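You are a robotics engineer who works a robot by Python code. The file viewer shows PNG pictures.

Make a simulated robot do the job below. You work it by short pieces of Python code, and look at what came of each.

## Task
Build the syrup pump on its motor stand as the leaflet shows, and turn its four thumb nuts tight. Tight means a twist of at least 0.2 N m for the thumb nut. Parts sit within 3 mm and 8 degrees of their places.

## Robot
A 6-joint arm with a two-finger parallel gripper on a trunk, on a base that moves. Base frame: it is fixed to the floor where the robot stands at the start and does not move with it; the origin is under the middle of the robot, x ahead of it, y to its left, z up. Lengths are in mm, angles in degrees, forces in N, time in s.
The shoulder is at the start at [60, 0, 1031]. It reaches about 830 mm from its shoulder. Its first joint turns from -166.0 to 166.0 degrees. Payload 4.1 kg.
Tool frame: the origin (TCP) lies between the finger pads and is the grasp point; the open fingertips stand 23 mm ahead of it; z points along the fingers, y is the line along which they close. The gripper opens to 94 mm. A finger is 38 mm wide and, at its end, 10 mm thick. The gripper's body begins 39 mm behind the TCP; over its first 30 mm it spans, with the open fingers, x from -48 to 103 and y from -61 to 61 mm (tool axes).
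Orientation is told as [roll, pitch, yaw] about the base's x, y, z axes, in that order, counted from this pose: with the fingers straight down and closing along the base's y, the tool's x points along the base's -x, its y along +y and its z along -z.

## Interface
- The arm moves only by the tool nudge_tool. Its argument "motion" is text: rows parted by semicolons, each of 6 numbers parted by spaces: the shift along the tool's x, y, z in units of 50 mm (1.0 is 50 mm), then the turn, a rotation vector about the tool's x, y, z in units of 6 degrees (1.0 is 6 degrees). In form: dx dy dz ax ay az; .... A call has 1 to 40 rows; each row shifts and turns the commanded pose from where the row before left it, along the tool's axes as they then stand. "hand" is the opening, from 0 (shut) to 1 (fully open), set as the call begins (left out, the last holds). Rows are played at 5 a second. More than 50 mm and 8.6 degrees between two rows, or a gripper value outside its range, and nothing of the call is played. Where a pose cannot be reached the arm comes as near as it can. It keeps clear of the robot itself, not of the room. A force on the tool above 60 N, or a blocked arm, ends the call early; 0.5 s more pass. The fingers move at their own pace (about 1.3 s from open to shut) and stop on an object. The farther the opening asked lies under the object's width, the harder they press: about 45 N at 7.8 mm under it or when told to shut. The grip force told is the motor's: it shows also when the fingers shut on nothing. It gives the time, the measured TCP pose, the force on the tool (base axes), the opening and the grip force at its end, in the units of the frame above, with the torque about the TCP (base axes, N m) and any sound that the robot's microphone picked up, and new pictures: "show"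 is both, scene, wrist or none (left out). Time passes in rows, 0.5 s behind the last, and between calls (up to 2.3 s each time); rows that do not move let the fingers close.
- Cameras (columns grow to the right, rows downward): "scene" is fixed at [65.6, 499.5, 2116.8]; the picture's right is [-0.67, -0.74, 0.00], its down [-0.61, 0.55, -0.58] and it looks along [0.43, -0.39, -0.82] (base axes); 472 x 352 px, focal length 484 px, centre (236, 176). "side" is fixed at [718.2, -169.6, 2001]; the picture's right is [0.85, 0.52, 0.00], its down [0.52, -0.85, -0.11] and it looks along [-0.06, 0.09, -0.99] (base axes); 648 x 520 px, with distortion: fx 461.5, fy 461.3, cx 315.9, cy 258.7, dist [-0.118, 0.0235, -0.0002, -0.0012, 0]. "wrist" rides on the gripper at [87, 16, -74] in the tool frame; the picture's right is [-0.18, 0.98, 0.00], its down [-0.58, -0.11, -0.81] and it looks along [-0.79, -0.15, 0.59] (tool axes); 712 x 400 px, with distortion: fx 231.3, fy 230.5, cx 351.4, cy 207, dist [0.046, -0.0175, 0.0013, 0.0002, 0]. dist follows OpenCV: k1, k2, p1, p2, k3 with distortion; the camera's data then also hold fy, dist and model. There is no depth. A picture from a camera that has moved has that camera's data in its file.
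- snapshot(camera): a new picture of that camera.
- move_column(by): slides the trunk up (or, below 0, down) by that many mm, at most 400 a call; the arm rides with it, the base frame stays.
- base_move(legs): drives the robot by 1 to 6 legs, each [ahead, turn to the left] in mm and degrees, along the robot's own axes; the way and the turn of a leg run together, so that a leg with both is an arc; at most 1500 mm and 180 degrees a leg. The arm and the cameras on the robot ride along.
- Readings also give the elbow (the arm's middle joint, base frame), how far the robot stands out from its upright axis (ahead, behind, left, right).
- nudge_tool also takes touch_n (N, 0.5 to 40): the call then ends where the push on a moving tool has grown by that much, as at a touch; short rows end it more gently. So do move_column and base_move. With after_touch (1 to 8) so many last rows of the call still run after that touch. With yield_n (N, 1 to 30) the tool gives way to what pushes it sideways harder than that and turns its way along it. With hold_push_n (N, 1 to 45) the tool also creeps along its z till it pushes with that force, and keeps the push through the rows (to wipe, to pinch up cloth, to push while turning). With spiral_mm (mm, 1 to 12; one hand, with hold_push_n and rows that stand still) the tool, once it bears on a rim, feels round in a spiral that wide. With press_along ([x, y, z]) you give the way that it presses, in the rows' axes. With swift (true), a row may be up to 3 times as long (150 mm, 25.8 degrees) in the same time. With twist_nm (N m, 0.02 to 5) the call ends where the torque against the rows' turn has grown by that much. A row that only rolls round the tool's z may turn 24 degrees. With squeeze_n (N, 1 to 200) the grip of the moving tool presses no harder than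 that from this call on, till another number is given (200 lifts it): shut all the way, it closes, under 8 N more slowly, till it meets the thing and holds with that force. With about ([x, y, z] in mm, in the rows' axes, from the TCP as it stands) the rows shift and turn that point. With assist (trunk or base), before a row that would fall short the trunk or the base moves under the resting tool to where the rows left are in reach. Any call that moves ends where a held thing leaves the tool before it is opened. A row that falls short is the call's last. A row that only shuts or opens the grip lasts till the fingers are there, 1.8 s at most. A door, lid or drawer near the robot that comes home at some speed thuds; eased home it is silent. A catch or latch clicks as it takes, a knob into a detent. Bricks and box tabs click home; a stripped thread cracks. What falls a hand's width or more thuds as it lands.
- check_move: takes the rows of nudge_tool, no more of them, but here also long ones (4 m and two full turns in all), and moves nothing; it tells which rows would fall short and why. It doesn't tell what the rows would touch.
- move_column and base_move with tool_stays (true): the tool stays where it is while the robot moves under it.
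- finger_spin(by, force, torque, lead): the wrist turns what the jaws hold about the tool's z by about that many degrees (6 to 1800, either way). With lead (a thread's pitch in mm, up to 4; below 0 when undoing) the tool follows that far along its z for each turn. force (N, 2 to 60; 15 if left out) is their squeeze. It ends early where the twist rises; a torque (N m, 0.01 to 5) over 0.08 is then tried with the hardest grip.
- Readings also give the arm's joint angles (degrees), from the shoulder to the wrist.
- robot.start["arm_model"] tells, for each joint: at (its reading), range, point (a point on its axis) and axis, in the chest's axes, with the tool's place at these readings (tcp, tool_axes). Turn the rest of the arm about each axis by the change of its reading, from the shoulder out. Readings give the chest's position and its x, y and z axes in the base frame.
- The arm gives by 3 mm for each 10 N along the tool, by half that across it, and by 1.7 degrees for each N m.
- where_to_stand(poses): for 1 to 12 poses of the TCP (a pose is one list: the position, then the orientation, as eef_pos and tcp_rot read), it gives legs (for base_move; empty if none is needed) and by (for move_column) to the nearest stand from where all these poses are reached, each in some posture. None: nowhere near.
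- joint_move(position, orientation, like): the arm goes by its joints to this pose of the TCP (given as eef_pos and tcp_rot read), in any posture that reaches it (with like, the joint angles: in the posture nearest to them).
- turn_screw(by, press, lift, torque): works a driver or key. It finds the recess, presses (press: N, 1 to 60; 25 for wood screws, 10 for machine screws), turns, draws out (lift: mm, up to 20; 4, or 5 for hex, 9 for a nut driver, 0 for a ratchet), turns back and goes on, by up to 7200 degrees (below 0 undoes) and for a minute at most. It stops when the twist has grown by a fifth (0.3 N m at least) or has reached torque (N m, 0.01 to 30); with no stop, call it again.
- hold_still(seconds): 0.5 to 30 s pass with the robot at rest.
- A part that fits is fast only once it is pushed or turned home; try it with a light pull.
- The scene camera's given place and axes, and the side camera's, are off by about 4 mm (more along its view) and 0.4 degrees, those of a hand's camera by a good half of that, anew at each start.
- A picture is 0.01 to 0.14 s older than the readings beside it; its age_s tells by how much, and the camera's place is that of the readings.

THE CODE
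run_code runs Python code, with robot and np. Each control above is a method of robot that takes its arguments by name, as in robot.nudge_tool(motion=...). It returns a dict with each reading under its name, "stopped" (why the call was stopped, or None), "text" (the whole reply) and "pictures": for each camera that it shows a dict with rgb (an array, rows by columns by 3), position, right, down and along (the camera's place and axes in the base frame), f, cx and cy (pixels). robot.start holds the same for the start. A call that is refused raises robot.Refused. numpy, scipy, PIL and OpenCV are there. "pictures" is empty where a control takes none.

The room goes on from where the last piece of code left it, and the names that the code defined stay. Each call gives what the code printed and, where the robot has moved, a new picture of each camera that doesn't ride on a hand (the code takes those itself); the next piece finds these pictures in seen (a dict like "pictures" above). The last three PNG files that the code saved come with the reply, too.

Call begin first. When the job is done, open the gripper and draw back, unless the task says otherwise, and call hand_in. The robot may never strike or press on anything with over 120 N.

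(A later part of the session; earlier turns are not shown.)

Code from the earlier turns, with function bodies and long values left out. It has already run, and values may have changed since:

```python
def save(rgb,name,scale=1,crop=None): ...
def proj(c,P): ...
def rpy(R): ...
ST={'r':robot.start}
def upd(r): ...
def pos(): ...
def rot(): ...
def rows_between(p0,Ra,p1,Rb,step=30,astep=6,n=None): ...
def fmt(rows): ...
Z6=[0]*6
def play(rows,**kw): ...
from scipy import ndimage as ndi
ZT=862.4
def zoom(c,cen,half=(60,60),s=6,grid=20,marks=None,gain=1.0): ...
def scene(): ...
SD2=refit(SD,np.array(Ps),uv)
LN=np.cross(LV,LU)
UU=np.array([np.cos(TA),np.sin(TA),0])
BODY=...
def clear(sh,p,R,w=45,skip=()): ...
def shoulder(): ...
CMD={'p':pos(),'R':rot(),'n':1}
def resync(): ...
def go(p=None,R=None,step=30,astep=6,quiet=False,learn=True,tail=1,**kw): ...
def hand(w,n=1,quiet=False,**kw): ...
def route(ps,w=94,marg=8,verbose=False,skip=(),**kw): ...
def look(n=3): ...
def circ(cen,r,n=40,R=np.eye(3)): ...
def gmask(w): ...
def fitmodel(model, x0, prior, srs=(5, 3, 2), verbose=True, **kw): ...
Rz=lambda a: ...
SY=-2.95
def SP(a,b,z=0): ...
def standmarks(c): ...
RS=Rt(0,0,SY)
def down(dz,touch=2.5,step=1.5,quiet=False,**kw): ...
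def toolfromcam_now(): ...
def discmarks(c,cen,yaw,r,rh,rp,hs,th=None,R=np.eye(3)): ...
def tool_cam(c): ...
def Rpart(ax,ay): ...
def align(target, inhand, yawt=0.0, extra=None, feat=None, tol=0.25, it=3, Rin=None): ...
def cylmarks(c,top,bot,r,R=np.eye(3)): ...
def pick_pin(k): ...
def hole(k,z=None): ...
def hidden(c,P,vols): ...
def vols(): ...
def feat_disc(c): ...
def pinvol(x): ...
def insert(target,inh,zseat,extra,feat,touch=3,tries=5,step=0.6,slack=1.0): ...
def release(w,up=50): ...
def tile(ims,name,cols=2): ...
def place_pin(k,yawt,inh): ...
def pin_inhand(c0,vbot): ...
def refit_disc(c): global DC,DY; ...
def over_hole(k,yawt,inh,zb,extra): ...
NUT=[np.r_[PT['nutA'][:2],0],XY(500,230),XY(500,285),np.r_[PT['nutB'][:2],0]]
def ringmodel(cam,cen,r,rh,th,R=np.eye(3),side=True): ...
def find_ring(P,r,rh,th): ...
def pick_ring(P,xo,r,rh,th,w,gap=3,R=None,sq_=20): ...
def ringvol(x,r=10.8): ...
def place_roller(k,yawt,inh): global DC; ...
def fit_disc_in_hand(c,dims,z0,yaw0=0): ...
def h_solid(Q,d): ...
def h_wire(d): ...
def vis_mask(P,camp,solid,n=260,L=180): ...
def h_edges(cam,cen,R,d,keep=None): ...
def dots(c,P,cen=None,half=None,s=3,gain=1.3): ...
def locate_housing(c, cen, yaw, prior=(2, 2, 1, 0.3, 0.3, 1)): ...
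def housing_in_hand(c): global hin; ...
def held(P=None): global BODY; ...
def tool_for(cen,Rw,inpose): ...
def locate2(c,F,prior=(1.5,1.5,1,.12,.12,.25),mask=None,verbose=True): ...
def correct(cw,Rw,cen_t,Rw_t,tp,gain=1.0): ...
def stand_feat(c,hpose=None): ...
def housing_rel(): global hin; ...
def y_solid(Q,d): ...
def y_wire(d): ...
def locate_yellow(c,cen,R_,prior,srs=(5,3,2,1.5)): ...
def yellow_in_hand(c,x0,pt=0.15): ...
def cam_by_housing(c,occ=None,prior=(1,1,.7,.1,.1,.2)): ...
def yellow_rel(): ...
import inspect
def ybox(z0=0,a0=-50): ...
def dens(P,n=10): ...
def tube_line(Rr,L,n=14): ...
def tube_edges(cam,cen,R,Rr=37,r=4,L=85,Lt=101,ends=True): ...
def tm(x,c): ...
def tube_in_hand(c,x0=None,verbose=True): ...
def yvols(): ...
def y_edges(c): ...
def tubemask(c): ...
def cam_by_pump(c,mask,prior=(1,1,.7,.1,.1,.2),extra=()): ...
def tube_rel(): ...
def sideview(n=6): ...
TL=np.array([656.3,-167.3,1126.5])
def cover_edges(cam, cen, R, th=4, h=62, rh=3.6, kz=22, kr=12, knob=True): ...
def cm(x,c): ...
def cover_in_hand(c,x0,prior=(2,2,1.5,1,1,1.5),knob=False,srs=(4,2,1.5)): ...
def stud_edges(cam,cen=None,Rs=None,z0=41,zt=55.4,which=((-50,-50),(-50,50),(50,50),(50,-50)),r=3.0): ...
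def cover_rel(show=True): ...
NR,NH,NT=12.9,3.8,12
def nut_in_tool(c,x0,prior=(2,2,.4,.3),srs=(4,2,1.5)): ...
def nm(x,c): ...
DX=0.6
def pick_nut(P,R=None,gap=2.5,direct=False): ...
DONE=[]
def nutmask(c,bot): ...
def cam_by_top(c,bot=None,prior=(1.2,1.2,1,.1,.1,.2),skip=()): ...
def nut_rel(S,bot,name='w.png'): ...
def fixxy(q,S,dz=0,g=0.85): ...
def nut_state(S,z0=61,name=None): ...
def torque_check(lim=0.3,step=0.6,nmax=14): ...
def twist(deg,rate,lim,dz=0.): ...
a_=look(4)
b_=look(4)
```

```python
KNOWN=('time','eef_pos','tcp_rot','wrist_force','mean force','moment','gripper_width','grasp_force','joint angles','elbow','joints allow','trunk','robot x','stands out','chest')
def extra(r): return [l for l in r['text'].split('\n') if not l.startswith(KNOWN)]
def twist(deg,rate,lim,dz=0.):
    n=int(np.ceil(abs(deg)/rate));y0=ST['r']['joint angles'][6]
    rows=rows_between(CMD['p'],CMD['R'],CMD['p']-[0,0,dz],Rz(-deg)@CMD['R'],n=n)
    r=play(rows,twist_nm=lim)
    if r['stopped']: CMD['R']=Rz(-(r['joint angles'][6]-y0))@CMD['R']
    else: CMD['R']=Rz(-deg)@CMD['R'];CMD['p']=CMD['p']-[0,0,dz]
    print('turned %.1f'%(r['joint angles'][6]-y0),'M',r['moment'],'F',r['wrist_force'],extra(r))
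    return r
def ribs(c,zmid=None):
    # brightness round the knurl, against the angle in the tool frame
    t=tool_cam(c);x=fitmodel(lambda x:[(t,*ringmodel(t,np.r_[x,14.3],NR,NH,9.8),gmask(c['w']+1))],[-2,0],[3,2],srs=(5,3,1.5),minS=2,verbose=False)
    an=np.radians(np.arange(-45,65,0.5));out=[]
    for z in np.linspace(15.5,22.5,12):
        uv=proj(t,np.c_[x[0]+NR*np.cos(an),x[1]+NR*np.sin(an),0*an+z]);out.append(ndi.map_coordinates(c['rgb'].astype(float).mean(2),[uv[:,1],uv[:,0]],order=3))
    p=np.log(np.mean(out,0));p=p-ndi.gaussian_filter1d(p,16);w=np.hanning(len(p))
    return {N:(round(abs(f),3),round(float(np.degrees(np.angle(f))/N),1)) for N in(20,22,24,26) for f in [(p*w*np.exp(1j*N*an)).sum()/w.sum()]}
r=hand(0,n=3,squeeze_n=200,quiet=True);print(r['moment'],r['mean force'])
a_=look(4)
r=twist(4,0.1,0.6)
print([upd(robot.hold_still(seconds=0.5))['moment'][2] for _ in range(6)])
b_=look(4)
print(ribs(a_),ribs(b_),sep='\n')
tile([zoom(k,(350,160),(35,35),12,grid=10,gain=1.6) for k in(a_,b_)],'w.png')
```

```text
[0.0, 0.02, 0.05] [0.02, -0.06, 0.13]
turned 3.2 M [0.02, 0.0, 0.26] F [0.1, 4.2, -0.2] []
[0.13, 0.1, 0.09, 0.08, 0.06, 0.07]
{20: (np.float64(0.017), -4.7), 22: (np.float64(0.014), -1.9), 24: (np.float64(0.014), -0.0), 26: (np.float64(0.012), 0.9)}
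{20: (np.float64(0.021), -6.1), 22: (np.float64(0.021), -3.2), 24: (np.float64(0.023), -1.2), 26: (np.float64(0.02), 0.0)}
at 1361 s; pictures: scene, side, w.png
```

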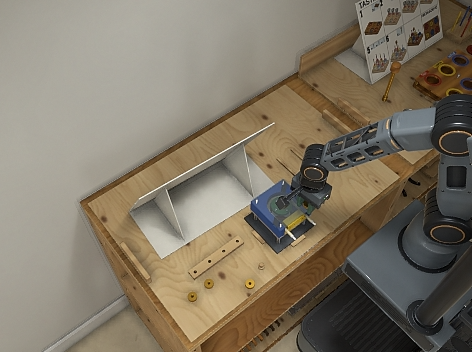

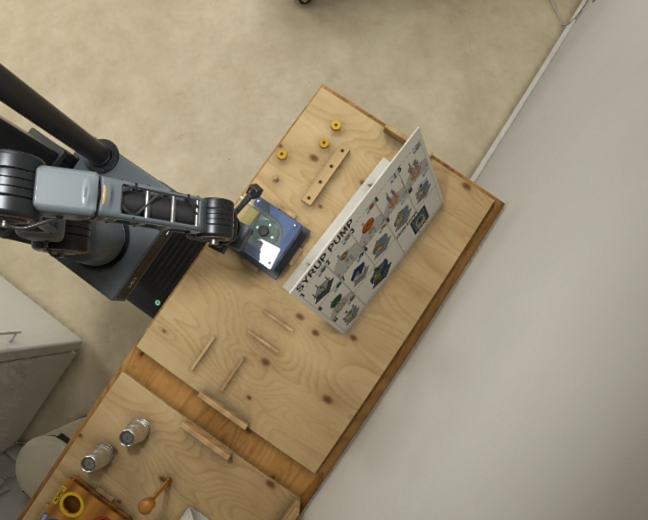

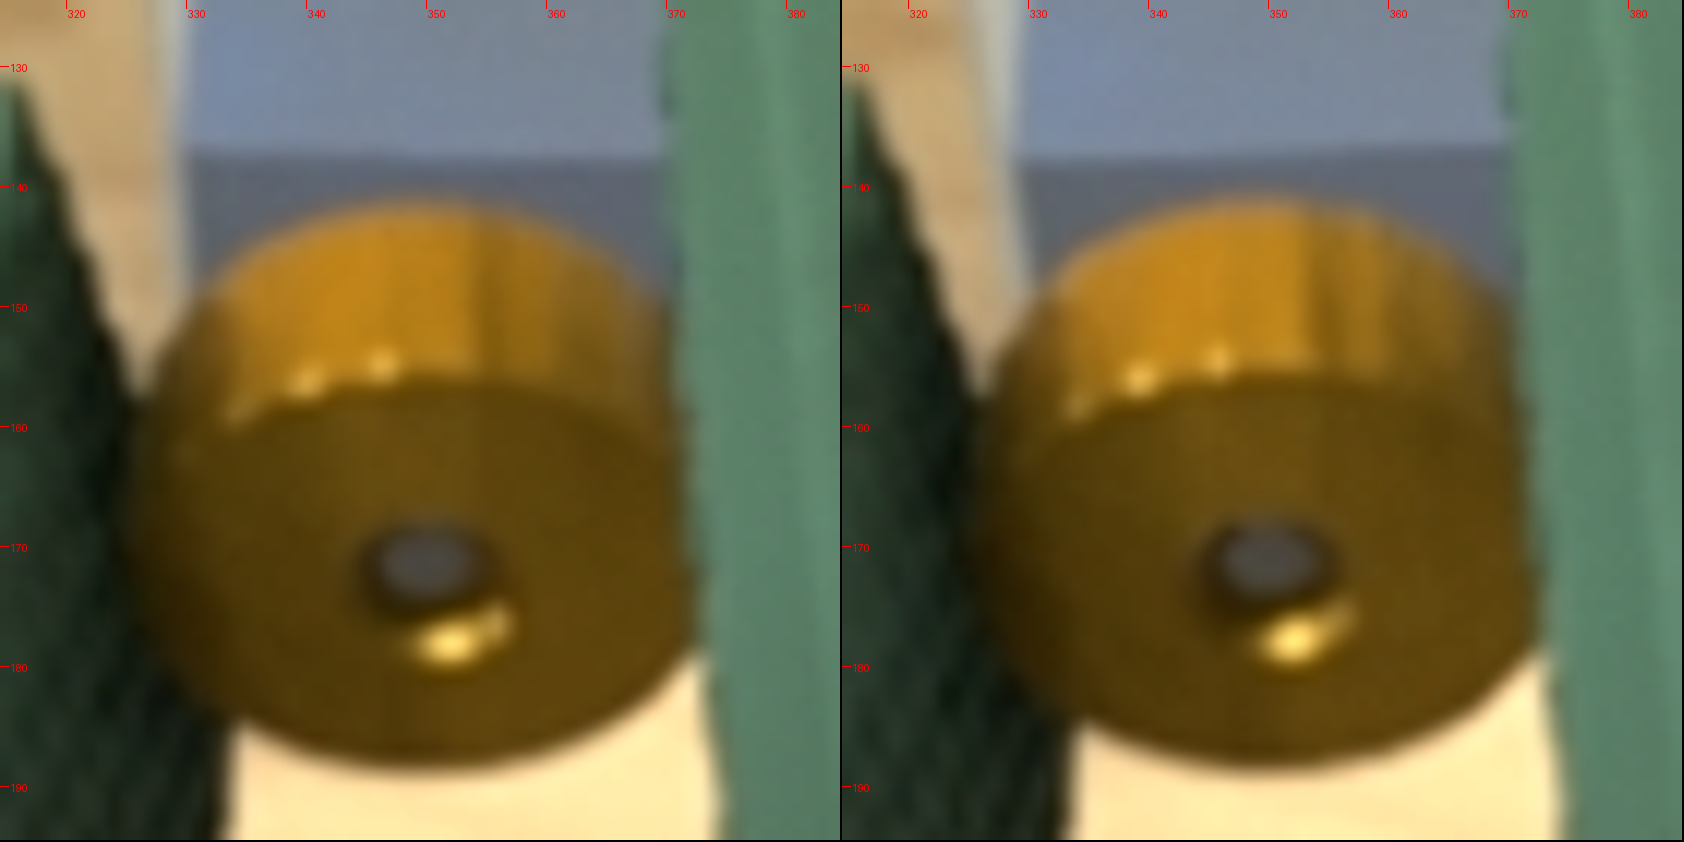

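```python
hand(40,n=2,quiet=True);held();resync()
go(CMD['p']+[0,0,20],step=5,quiet=True,learn=False,touch_n=4)
go(np.r_[CMD['p'][:2],1045],quiet=True)
DONE.append((-50,-50))
def pick_nut(P,R=None,gap=2.8):
    R=RS if R is None else R
    hand(36,quiet=True)
    p=np.r_[P[:2],ZT+gap+23]
    route([(np.r_[p[:2],max(CMD['p'][2],960)],R),(p+[0,0,22],R)],w=36,marg=5)
    c,xy=find_ring(P,NR,NH,NT);zs=[c['fp'][2]-CMD['p'][2]]
    off=c['fp']-CMD['p'];off[2]*=0.5; p=np.r_[xy,ZT+gap+23]-off+DX*R[:,0]
    rr=go(p,R,step=6,touch_n=4,quiet=True,learn=False); assert not rr['stopped']
    for k in range(3):
        c=look(4);zs.append(c['fp'][2]-CMD['p'][2]);zt=CMD['p'][2]+np.mean(zs)-ZT-NT
        x,bot,z=nut_in_tool(c,[0,0,zt,0],(2,2,.01,.01))
        if abs(x[0]+DX)<0.45 or k==2: break
        go(CMD['p']+CMD['R']@[(x[0]+DX)*0.7,x[1]*0.6,0],quiet=True,learn=False)
    rr=hand(0,n=3,squeeze_n=25,quiet=True); print('w',rr['gripper_width']);assert abs(rr['gripper_width']-26)<3
    go(CMD['p']+[0,0,25],R,step=8,quiet=True); go(np.r_[CMD['p'][:2],1045],R,quiet=True)
    c=look(4);x,bot,z2=nut_in_tool(c,[x[0],0.1,zt,0],(2,.3,.01,.01))
    bot=bot+[DX,0,0];print('in hand bottom',bot)
    held(circ(bot,13,12))
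    return bot,[z,z2]
route([(np.r_[440,0,1045],RS)],w=40)
nin,ims=pick_nut(np.array([436.3,121.1,ZT]));tile(ims,'n.png')
S=(50,-50);R30=Rz(30)@RS
for y in range(-150,181,30): print(y,{k:int(v) for k,v in clear(shoulder(),SP(*S,66),Rz(y)@RS,40,('stand','tube')).items()})
route([(np.r_[450,0,1045],RS),(SP(*S,122),R30),(SP(*S,55+22+26.3),R30)],w=26,marg=8)
d,cw,q=nut_rel(S,nin)
```

```text
fit [437.01 122.07] sd [0.08 0.08] n 36 rms 0.68
fit [-1.54  1.33 13.45  0.  ] sd [0.07 0.07 0.01 0.01] n 34 rms 0.52
fit [-1.23  0.31 13.61 -0.  ] sd [0.07 0.08 0.01 0.01] n 35 rms 0.64
fit [-1.31  0.31 13.7   0.  ] sd [0.07 0.08 0.01 0.01] n 35 rms 0.65
w 24.6
fit [-0.72  0.2  13.7   0.  ] sd [0.08 0.09 0.01 0.01] n 31 rms 0.79
in hand bottom [-0.12  0.2  25.7 ]
-150 {'L': 434, 'leafG': -44, 'wallG': 285, 'tableB': 100, 'leafA': 40, 'wallA': 342, 'block': 412, 'knob': 20}
-120 {'L': 434, 'leafG': -43, 'wallG': 312, 'tableB': 100, 'leafA': 40, 'wallA': 342, 'block': 383, 'knob': 20}
-90 {'L': 434, 'leafG': 50, 'wallG': 348, 'tableB': 100, 'leafA': 40, 'wallA': 342, 'block': 370, 'knob': 19}
-60 {'L': 434, 'leafG': 45, 'wallG': 340, 'tableB': 100, 'leafA': 40, 'wallA': 342, 'block': 371, 'knob': 33}
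-30 {'L': 434, 'leafG': 53, 'wallG': 342, 'tableB': 100, 'leafA': 40, 'wallA': 342, 'block': 405, 'knob': 33}
0 {'L': 434, 'leafG': 60, 'wallG': 347, 'tableB': 100, 'leafA': 40, 'wallA': 342, 'block': 419, 'knob': 19}
30 {'L': 434, 'leafG': 50, 'wallG': 342, 'tableB': 100, 'leafA': 40, 'wallA': 342, 'block': 412, 'knob': 20}
60 {'L': 434, 'leafG': 45, 'wallG': 340, 'tableB': 100, 'leafA': 40, 'wallA': 342, 'block': 414, 'knob': 20}
90 {'L': 434, 'leafG': 50, 'wallG': 348, 'tableB': 100, 'leafA': 40, 'wallA': 342, 'block': 418, 'knob': 19}
120 {'L': 434, 'leafG': 45, 'wallG': 340, 'tableB': 100, 'leafA': 40, 'wallA': 342, 'block': 414, 'knob': 33}
150 {'L': 434, 'leafG': 20, 'wallG': 301, 'tableB': 100, 'leafA': 40, 'wallA': 342, 'block': 412, 'knob': 33}
180 {'L': 434, 'leafG': -41, 'wallG': 288, 'tableB': 100, 'leafA': 40, 'wallA': 342, 'block': 419, 'knob': 19}
fit [ 1.12  0.23 -1.14  0.   -0.07  0.36] sd [0.36 0.23 0.23 0.08 0.08 0.09] n 104 rms 0.78
nut bottom rel. stud [ 0.9   2.49 20.02] tilt [ 0.18 -0.  ] vis-fused [ 1.06  0.74 -1.04] F [-0.2, 0.52, -0.27]
at 1385 s; pictures: scene, side, n.png, w.png
```

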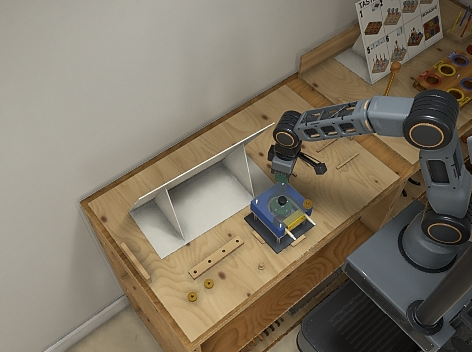

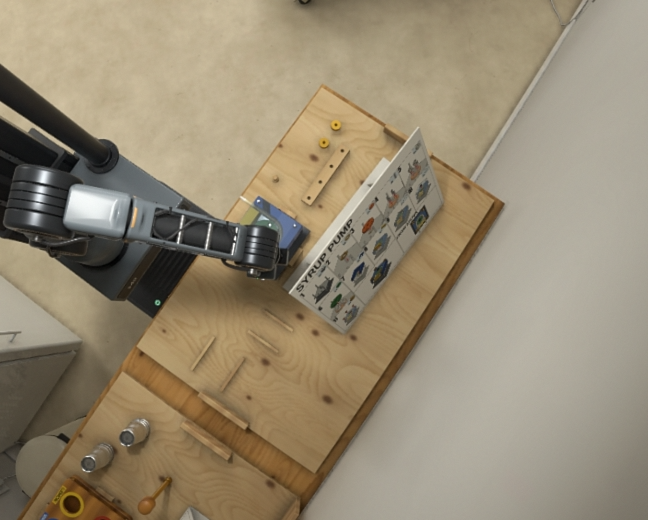

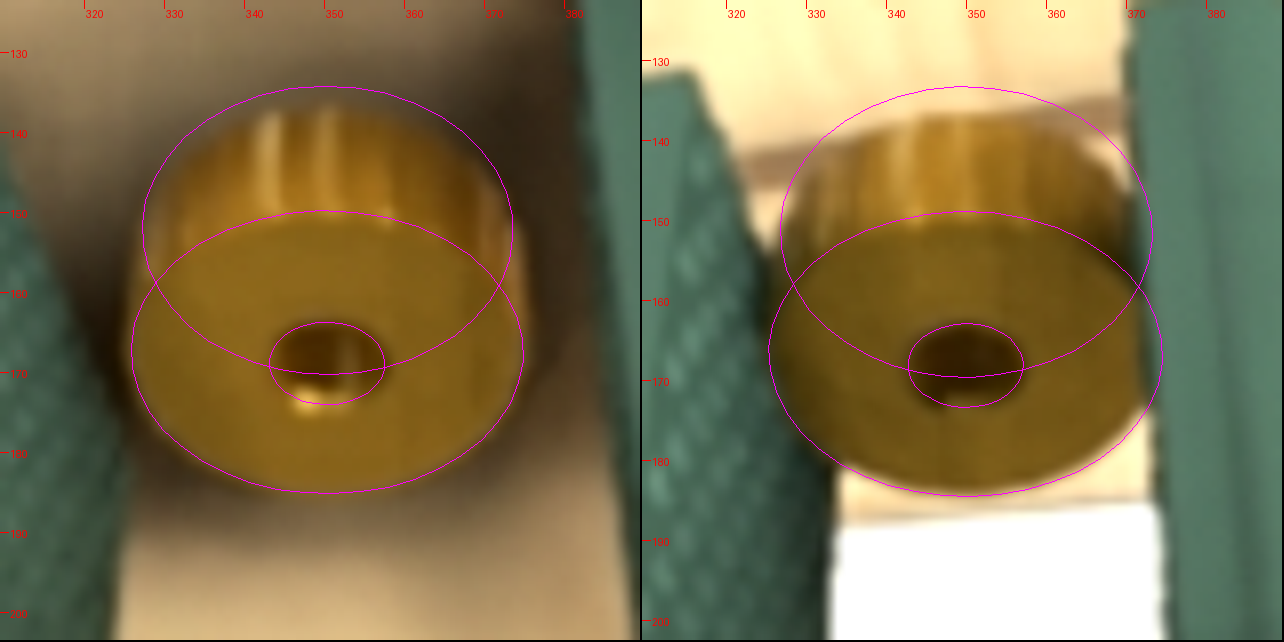

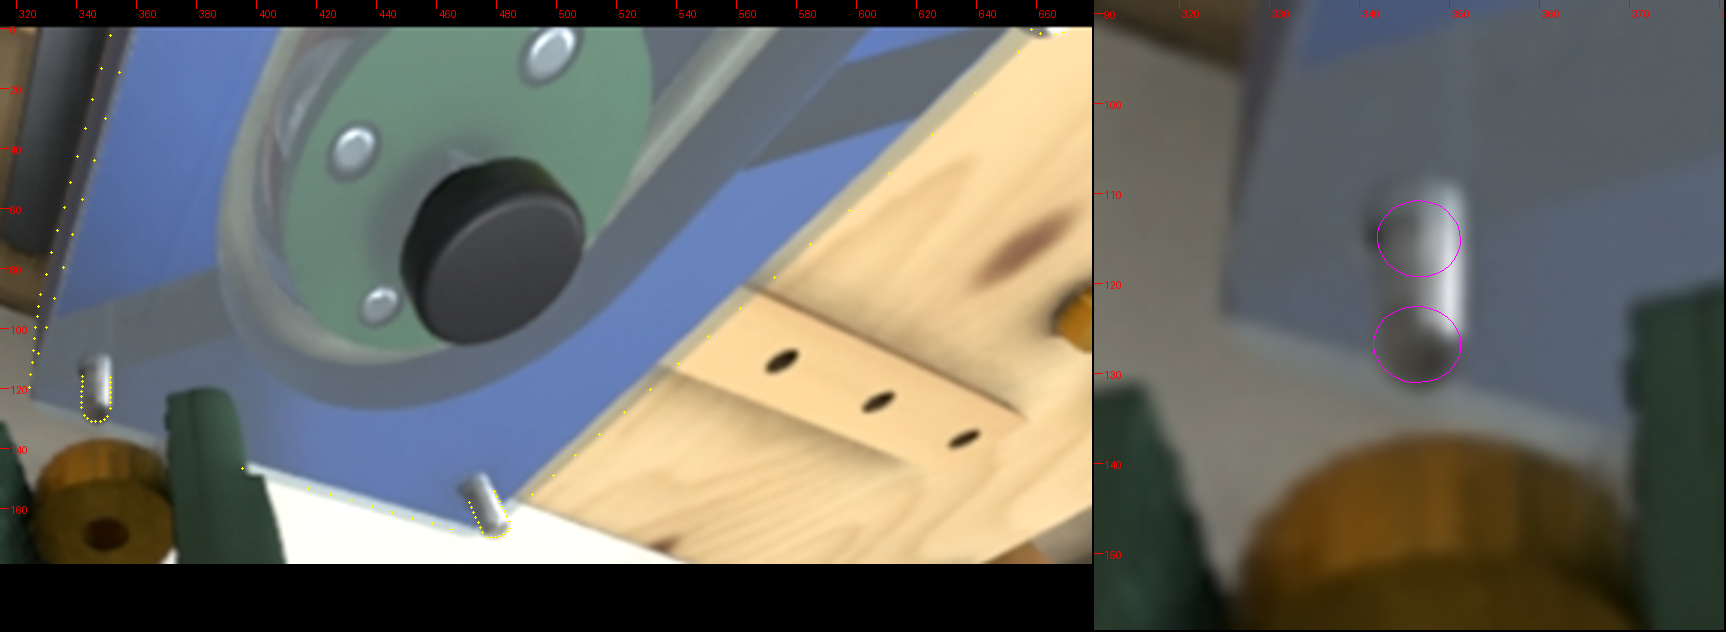

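```python
fixxy(q,S,0,0.9)
go(R=Rz(45)@RS,quiet=True,learn=False)
def seat_nut(S,nin):
    d,cw,q=nut_rel(S,nin,None)
    fixxy(q,S,-(q[2]-55.1-12),0.8)
    d,cw,q=nut_rel(S,nin,None)
    fixxy(q,S,-(q[2]-55.1-4),0.7)
    for k in range(3):
        d,cw,q=nut_rel(S,nin)
        if np.linalg.norm(q[:2]-S)<0.55: break
        fixxy(q,S,0,0.6)
    r=down(13,touch=2.5,step=0.6)
    d,cw,q=nut_rel(S,nin)
    return q
q=seat_nut(S,nin)
```

```text
fit [ 1.73 -0.38 -0.01 -0.15 -0.04  0.34] sd [0.35 0.21 0.23 0.08 0.07 0.08] n 143 rms 0.84
nut bottom rel. stud [-0.33 -1.68 20.42] tilt [0.07 0.12] vis-fused [ 1.51 -0.13 -0.07] F [0.31, -0.13, -0.92]
fit [-0.54 -0.3  -0.65 -0.13  0.12 -0.06] sd [0.38 0.19 0.22 0.08 0.08 0.1 ] n 124 rms 0.89
nut bottom rel. stud [-0.92 -0.13 12.7 ] tilt [0.08 0.26] vis-fused [-0.65 -0.55 -0.91] F [0.29, -0.13, -0.69]
fit [ 0.66  0.58 -0.13 -0.06  0.08 -0.12] sd [0.39 0.18 0.22 0.08 0.08 0.1 ] n 107 rms 0.86
nut bottom rel. stud [-0.16 -0.62  3.84] tilt [0.16 0.22] vis-fused [ 0.64  0.35 -0.28] F [0.16, -0.01, -0.14]
fit [ 0.16 -0.05  1.63 -0.07  0.06  0.19] sd [0.3  0.17 0.21 0.07 0.08 0.07] n 90 rms 0.82
nut bottom rel. stud [-0.85 -0.85  5.62] tilt [0.15 0.19] vis-fused [-0.06  0.11  1.5 ] F [0.41, -0.15, -0.21]
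fit [ 0.33  0.06  0.27 -0.01  0.06 -0.04] sd [0.4  0.18 0.23 0.08 0.08 0.11] n 103 rms 0.97
nut bottom rel. stud [0.34 0.01 4.72] tilt [0.15 0.2 ] vis-fused [ 0.29 -0.01  0.19] F [-0.16, -0.06, -0.61]
down TOUCH  z 997.6 tip over plate 52.0 F [0.8, 0.1, -0.3] M [-0.01, 0.01, -0.01] w 24.6 []
fit [0.41 0.17 1.09 0.01 0.01 0.19] sd [0.4  0.2  0.23 0.08 0.09 0.12] n 78 rms 0.87
nut bottom rel. stud [ 0.53  0.06 -4.68] tilt [0.18 0.15] vis-fused [0.25 0.42 1.08] F [-0.11, -0.22, 0.12]
at 1396 s; pictures: scene, side, w.png
```

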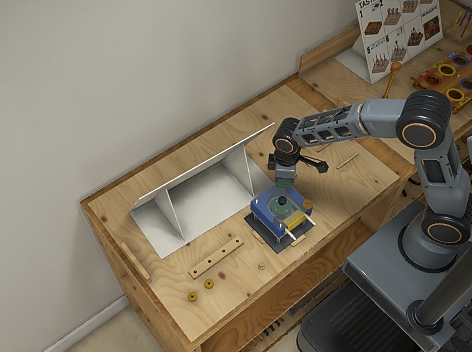

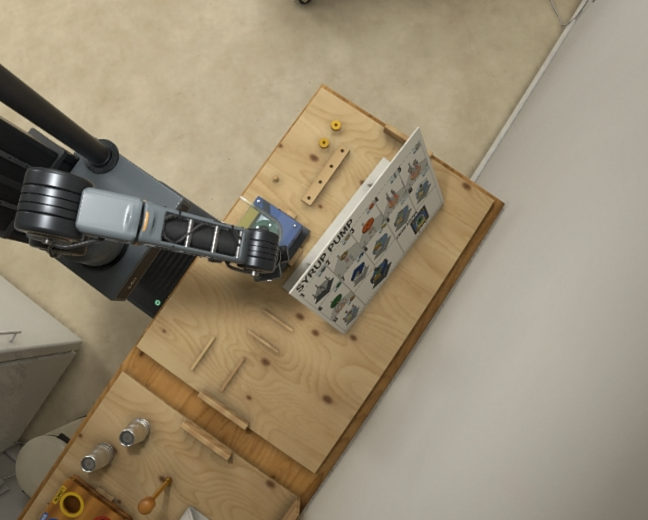

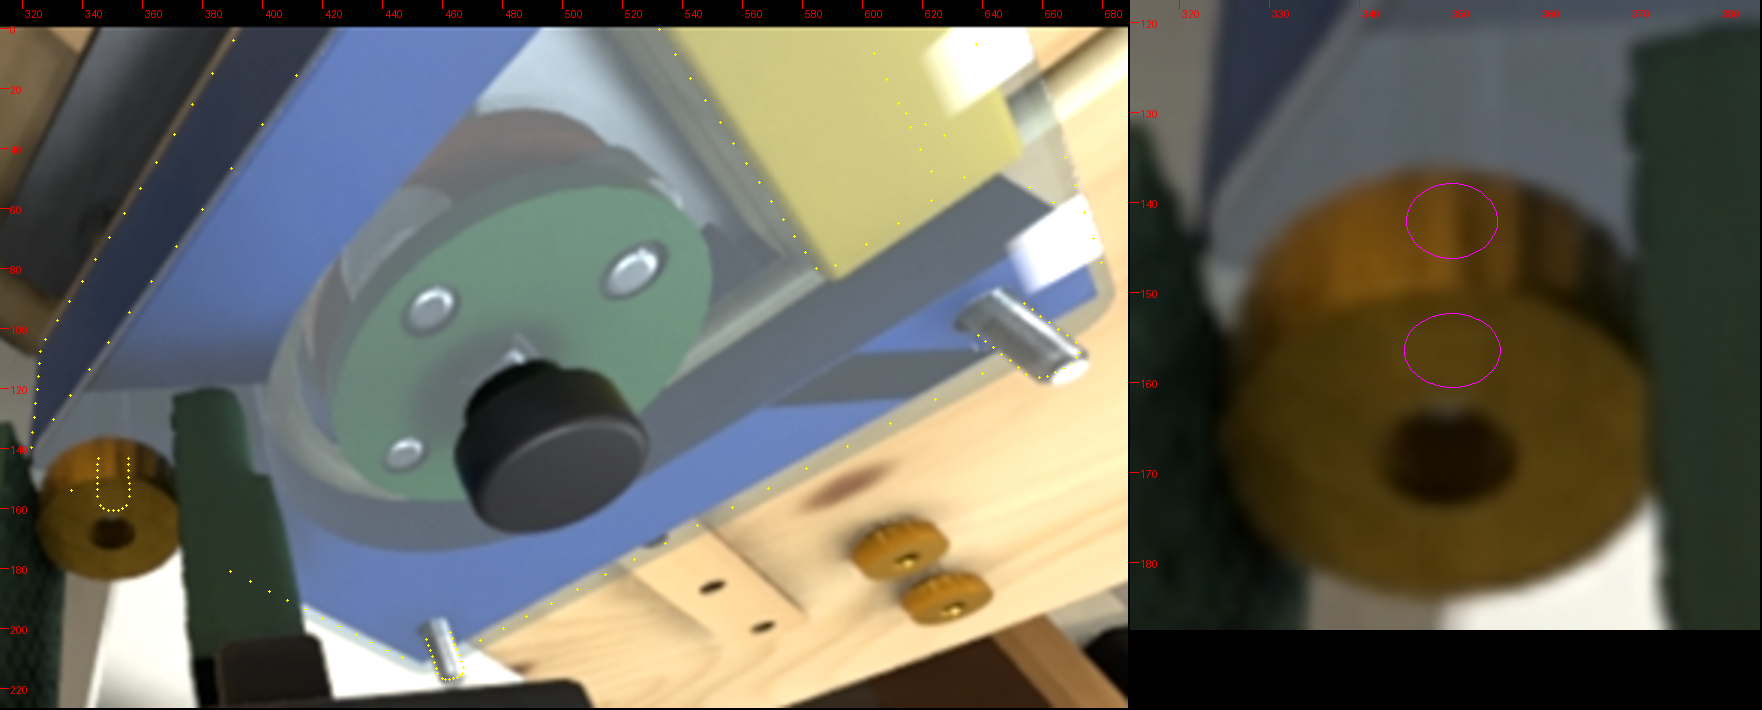

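```python
go(CMD['p']+[0,0,-0.5],quiet=False,learn=False,tail=3)
r=upd(robot.finger_spin(by=1080,force=15,torque=0.35,lead=1.0));print(extra(r),r['eef_pos'],r['tcp_rot']);resync();held()
h1,tq,z1=nut_state(S,58)
save(z1,'w.png')
```

```text
t 1397.0 pos [570.9, -131.1, 998.1] rot [0.2, 0.0, 41.9] F [-0.3, -0.8, 0.8] M [-0.03, 0.01, 0.01] w 24.6 g 23.8 | stop: None ['mean force: [0.09, -0.02, -0.08]', "joints allow a turn about the tool's z of: [190.0, -150.0]"]
['fingers rolled: 1070.0', 'strokes: 7'] [570.6, -131.1, 994.3] [-0.1, 0.0, -128.9]
fit [-0.35  1.14 -1.17  0.2  -0.02  0.33] sd [0.1  0.27 0.16 0.08 0.06 0.06] n 100 rms 0.85
nut top [57.39 -0.33 -0.21] | tool axis rel stud [-0.47  0.41] tips over plate 47.1 pose z 994.3
at 1458 s; pictures: scene, side, w.png
```

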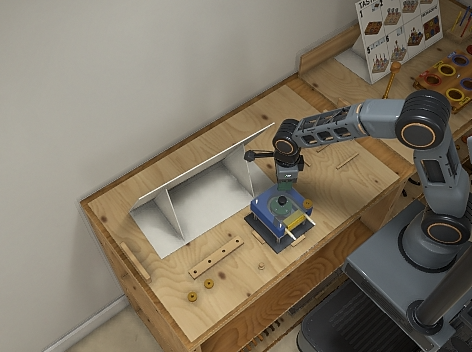

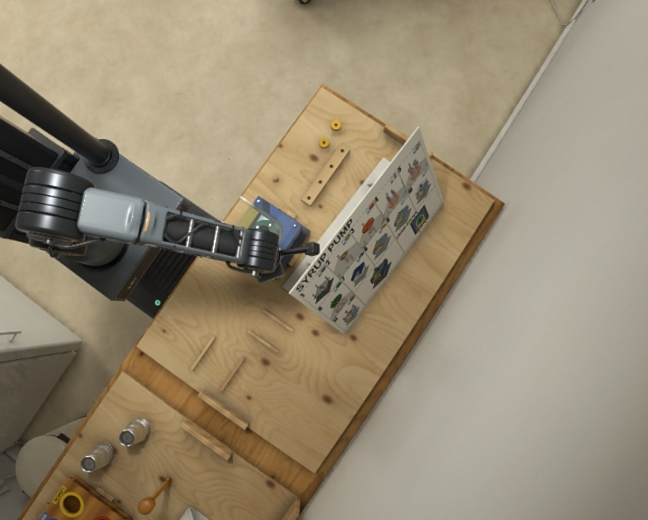

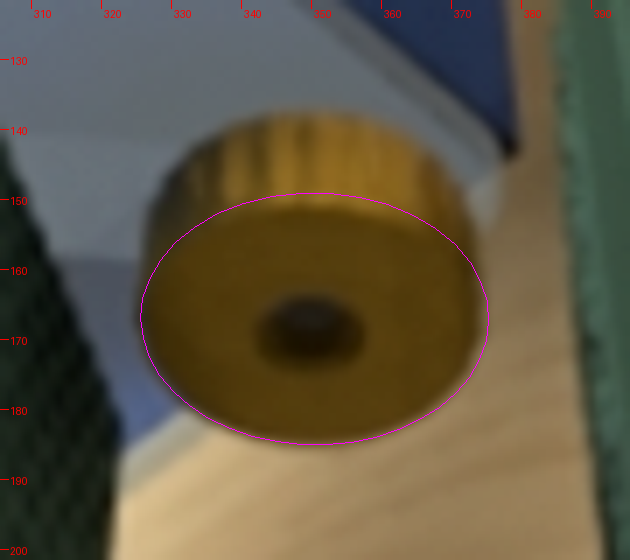

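```python
s1=sideview(6);sc1=scene()
p,R=pos(),rot();G=p+BODY@R.T
q_=G-TL;print('min distance of hand to leaflet plane',np.abs(q_@LN).min().round(1),'max u',(G@UU).max().round(1),'at z',G[(G@UU).argmax(),2].round())
old=SD2['rgb'] if 'rgb' in SD2 else None
tile([zoom(s1,(350,235),(110,115),4),zoom(dict(s1,rgb=old),(350,235),(110,115),4),zoom(sc1,(240,175),(110,70),4)],'w.png')
import cv2
for (x0,y0) in((380,170),(320,290),(400,150)):
    A=cv2.cvtColor(s1['rgb'].astype(np.uint8),cv2.COLOR_RGB2GRAY)[y0:y0+40,x0:x0+36].astype(np.float32);B=cv2.cvtColor(np.asarray(old).astype(np.uint8),cv2.COLOR_RGB2GRAY)[y0:y0+40,x0:x0+36].astype(np.float32)
    print(np.round(cv2.phaseCorrelate(A,B)[0],2))
```

```text
min distance of hand to leaflet plane 18.6 max u 667.6 at z 1092.0
[-0.02  0.02]
[ 0.02 -0.06]
[-0.03 -0.01]
at 1458 s; pictures: w.png
```

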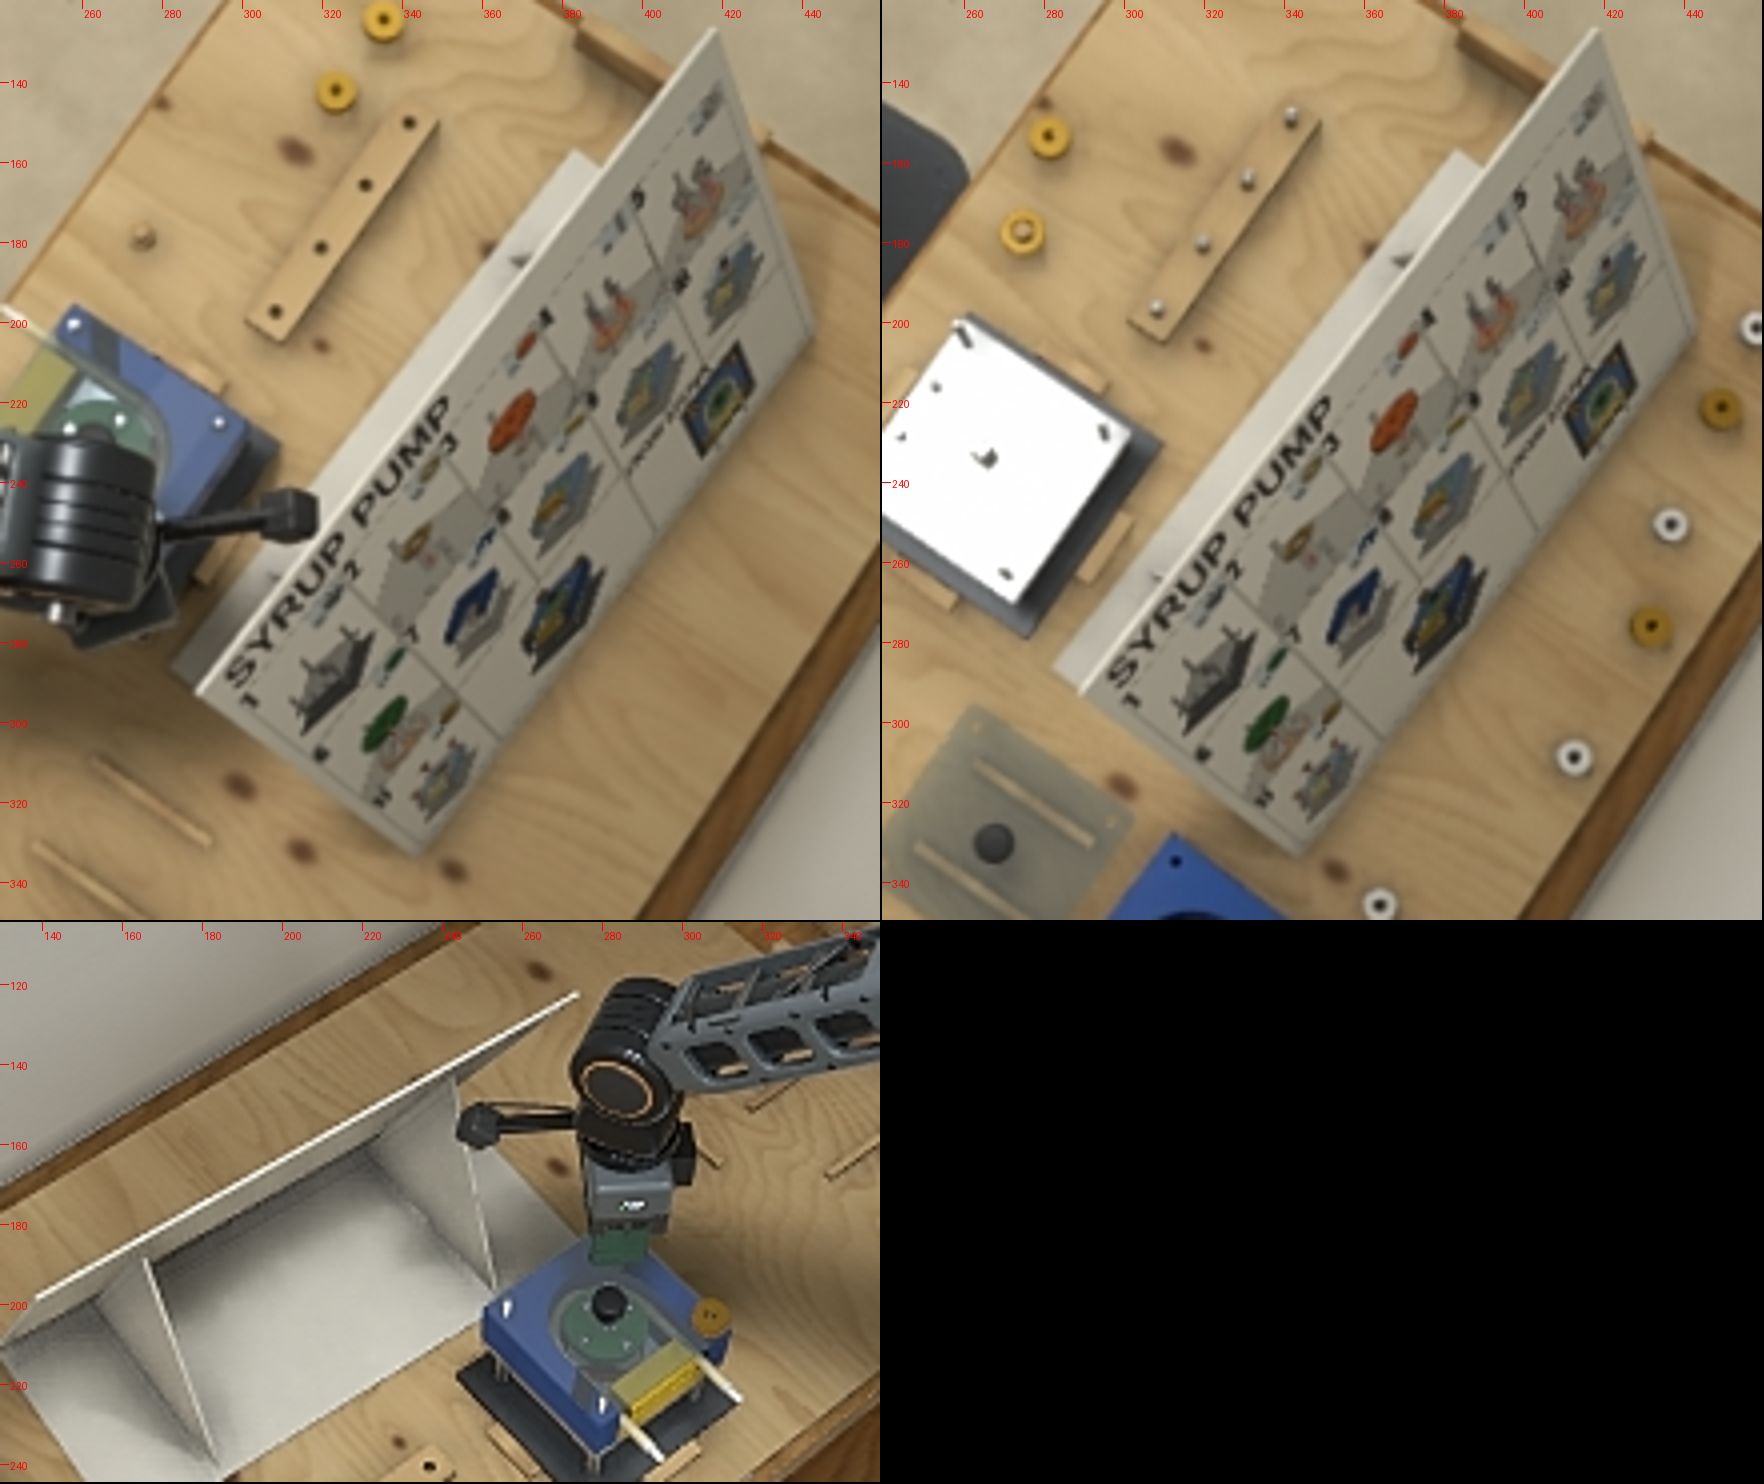

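```python
def yaw_now(): return ((rpy(CMD['R'])[2]-SY+180)%360)-180
def to_yaw(y):
    y0=yaw_now();n=int(np.ceil(abs(y-y0)/80))
    for k in range(1,n+1): go(R=Rz(y0+(y-y0)*k/n)@RS,astep=8,quiet=True,learn=False,tail=0 if k<n else 1)
def stroke(y0=85,y1=-85,lim=0.12,sq=20,rate=6):
    hand(35,n=1,quiet=True);to_yaw(y0)
    r=hand(0,n=3,squeeze_n=sq,quiet=True);print(' grip F',r['mean force'],'w',r['gripper_width'],end=' ')
    return twist(y0-y1,rate,lim,dz=(y0-y1)/360.)
CMD['R']=Rz(yaw_now())@RS
for k in range(4):
    r=stroke()
    if r['stopped']: break
print(yaw_now(),pos())
```

```text
grip F [0.1, -0.39, 0.06] w 24.7 turned 170.2 M [0.04, -0.02, 0.01] F [0.3, -3.0, -0.8] []
 grip F [0.12, -0.15, -0.13] w 25.4 turned 169.8 M [-0.01, 0.0, -0.02] F [-0.7, -0.9, -0.4] []
 grip F [0.32, -0.08, 0.2] w 25.0 turned 23.9 M [-0.02, -0.02, -0.02] F [-0.2, -0.1, 0.2] ['stopped in row 5: the torque grew by the amount asked; the commanded pose is now the measured one']
61.10000000000002 [ 571.2 -130.5  993.6]
at 1500 s; pictures: scene, side
```

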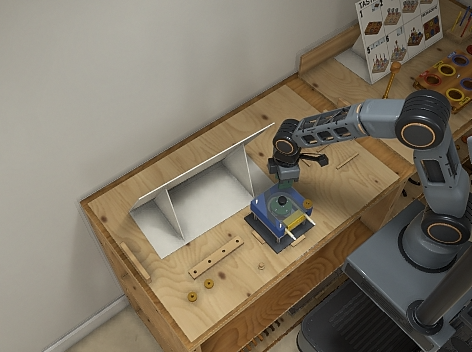

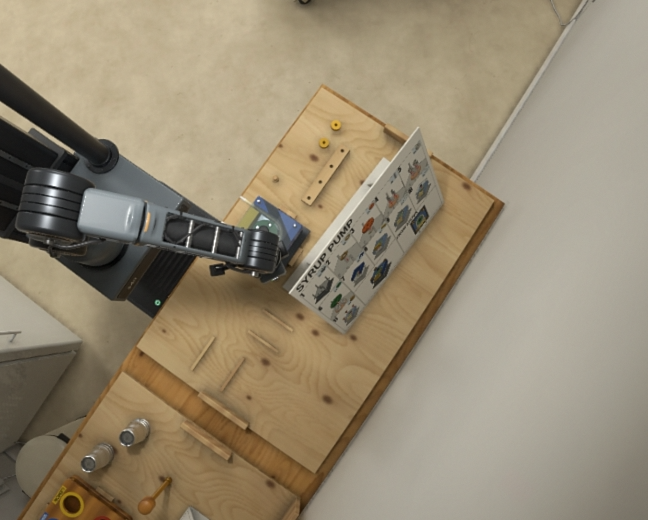

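```python
def tighten(goal=0.31,piece=8,nmax=12):
    r=hand(0,n=2,squeeze_n=200,quiet=True);ms=[]
    for k in range(nmax):
        if yaw_now()-piece<-88:
            hand(35,n=1,quiet=True);to_yaw(60);hand(0,n=3,squeeze_n=200,quiet=True)
        r=twist(piece,0.5,0.6);ms.append(r['moment'][2])
        if r['stopped'] or len(extra(r)) or (len(ms)>1 and min(ms[-2:])>=goal-0.03 and ms[-1]>=goal) or ms[-1]>0.4: break
    return ms
ms=tighten()
```

```text
turned 7.5 M [0.03, -0.01, 0.12] F [-0.1, -0.8, -0.8] []
turned 8.0 M [0.01, -0.03, 0.17] F [-0.9, -0.8, -0.6] []
turned 8.0 M [0.0, 0.01, 0.13] F [-0.2, -0.8, 0.3] []
turned 8.1 M [-0.04, -0.06, 0.21] F [-1.3, -0.5, 0.4] []
turned 7.9 M [-0.02, 0.01, 0.12] F [0.4, -0.7, 0.4] []
turned 7.8 M [-0.02, -0.01, 0.29] F [0.7, 0.3, 1.0] []
turned 8.0 M [0.01, -0.03, 0.24] F [-3.7, 1.1, -0.2] []
turned 8.2 M [-0.05, -0.01, 0.26] F [-0.6, -0.4, 4.0] []
turned 8.0 M [0.0, 0.01, 0.28] F [0.1, -0.2, 0.7] []
turned 8.1 M [-0.01, -0.04, 0.26] F [-0.8, -0.4, -3.0] []
turned 7.4 M [0.02, 0.04, 0.29] F [1.1, 1.4, -0.5] []
turned 8.0 M [0.0, 0.03, 0.39] F [-1.3, -1.3, 0.0] []
at 1542 s; pictures: scene, side
```

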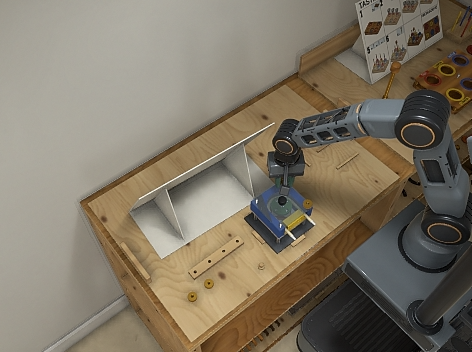

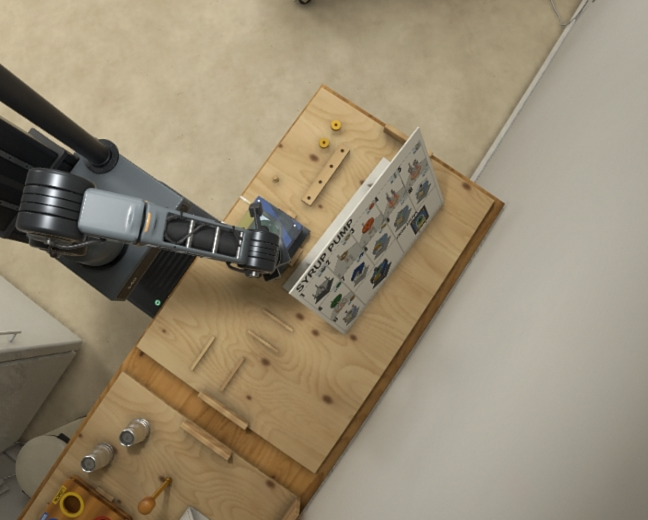

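```python
def leave():
    hand(40,n=2,quiet=True);held()
    go(CMD['p']+[0,0,20],step=5,quiet=True,learn=False,touch_n=4)
    go(np.r_[CMD['p'][:2],1045],quiet=True)
hand(40,n=2,quiet=True)
h1,tq,z1=nut_state(S,56.5)
leave();DONE.append(S);resync()
route([(SP(-20,-20,122),RS),(np.r_[480,100,1045],RS)],w=40)
nin,ims=pick_nut(np.r_[NUT[1][:2],ZT]);tile(ims+[z1],'n.png',3)
S=(50,50)
for y in range(-120,121,30): print(y,{k:int(v) for k,v in clear(shoulder(),SP(*S,66),Rz(y)@RS,40,('stand','tube')).items()})
route([(np.r_[500,60,1045],RS),(SP(*S,122),RS),(SP(*S,55+22+26.3),RS)],w=26,marg=8)
d,cw,q=nut_rel(S,nin)
```

```text
fit [ 1.74  1.05  0.22 -0.02 -0.02  0.29] sd [0.54 0.63 0.78 0.09 0.1  0.12] n 18 rms 0.33
nut top [58.46  0.09  0.77] | tool axis rel stud [0.98 1.51] tips over plate 48.0 pose z 993.7
fit [512.65 204.19] sd [0.08 0.09] n 35 rms 0.71
fit [-1.18  0.04 14.21 -0.  ] sd [0.07 0.07 0.01 0.01] n 34 rms 0.51
fit [-0.87 -0.6  14.52  0.  ] sd [0.07 0.08 0.01 0.01] n 32 rms 0.58
w 24.3
fit [-0.72  0.1  14.52  0.  ] sd [0.08 0.09 0.01 0.01] n 26 rms 0.64
in hand bottom [-0.12  0.1  26.52]
-120 {'L': 485, 'leafG': 30, 'wallG': 312, 'tableB': 99, 'leafA': 45, 'wallA': 341, 'block': 293, 'knob': 33}
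-90 {'L': 485, 'leafG': 55, 'wallG': 347, 'tableB': 99, 'leafA': 45, 'wallA': 341, 'block': 282, 'knob': 19}
-60 {'L': 485, 'leafG': 50, 'wallG': 340, 'tableB': 99, 'leafA': 45, 'wallA': 341, 'block': 283, 'knob': 20}
-30 {'L': 485, 'leafG': 57, 'wallG': 342, 'tableB': 99, 'leafA': 45, 'wallA': 341, 'block': 317, 'knob': 20}
0 {'L': 485, 'leafG': 64, 'wallG': 346, 'tableB': 99, 'leafA': 45, 'wallA': 341, 'block': 322, 'knob': 19}
30 {'L': 485, 'leafG': 55, 'wallG': 342, 'tableB': 99, 'leafA': 45, 'wallA': 341, 'block': 317, 'knob': 33}
60 {'L': 485, 'leafG': 50, 'wallG': 340, 'tableB': 99, 'leafA': 45, 'wallA': 341, 'block': 320, 'knob': 33}
90 {'L': 485, 'leafG': 55, 'wallG': 347, 'tableB': 99, 'leafA': 45, 'wallA': 341, 'block': 324, 'knob': 19}
120 {'L': 485, 'leafG': 46, 'wallG': 340, 'tableB': 99, 'leafA': 45, 'wallA': 341, 'block': 321, 'knob': 20}
fit [-0.83  0.51  4.13 -0.11  0.03  0.2 ] sd [0.43 0.3  0.3  0.1  0.09 0.16] n 28 rms 0.32
nut bottom rel. stud [-1.18  1.05 25.66] tilt [ 0.16 -0.15] vis-fused [-0.79  0.66  4.13] F [0.16, -0.16, -0.3]
at 1567 s; pictures: scene, side, n.png, w.png
```

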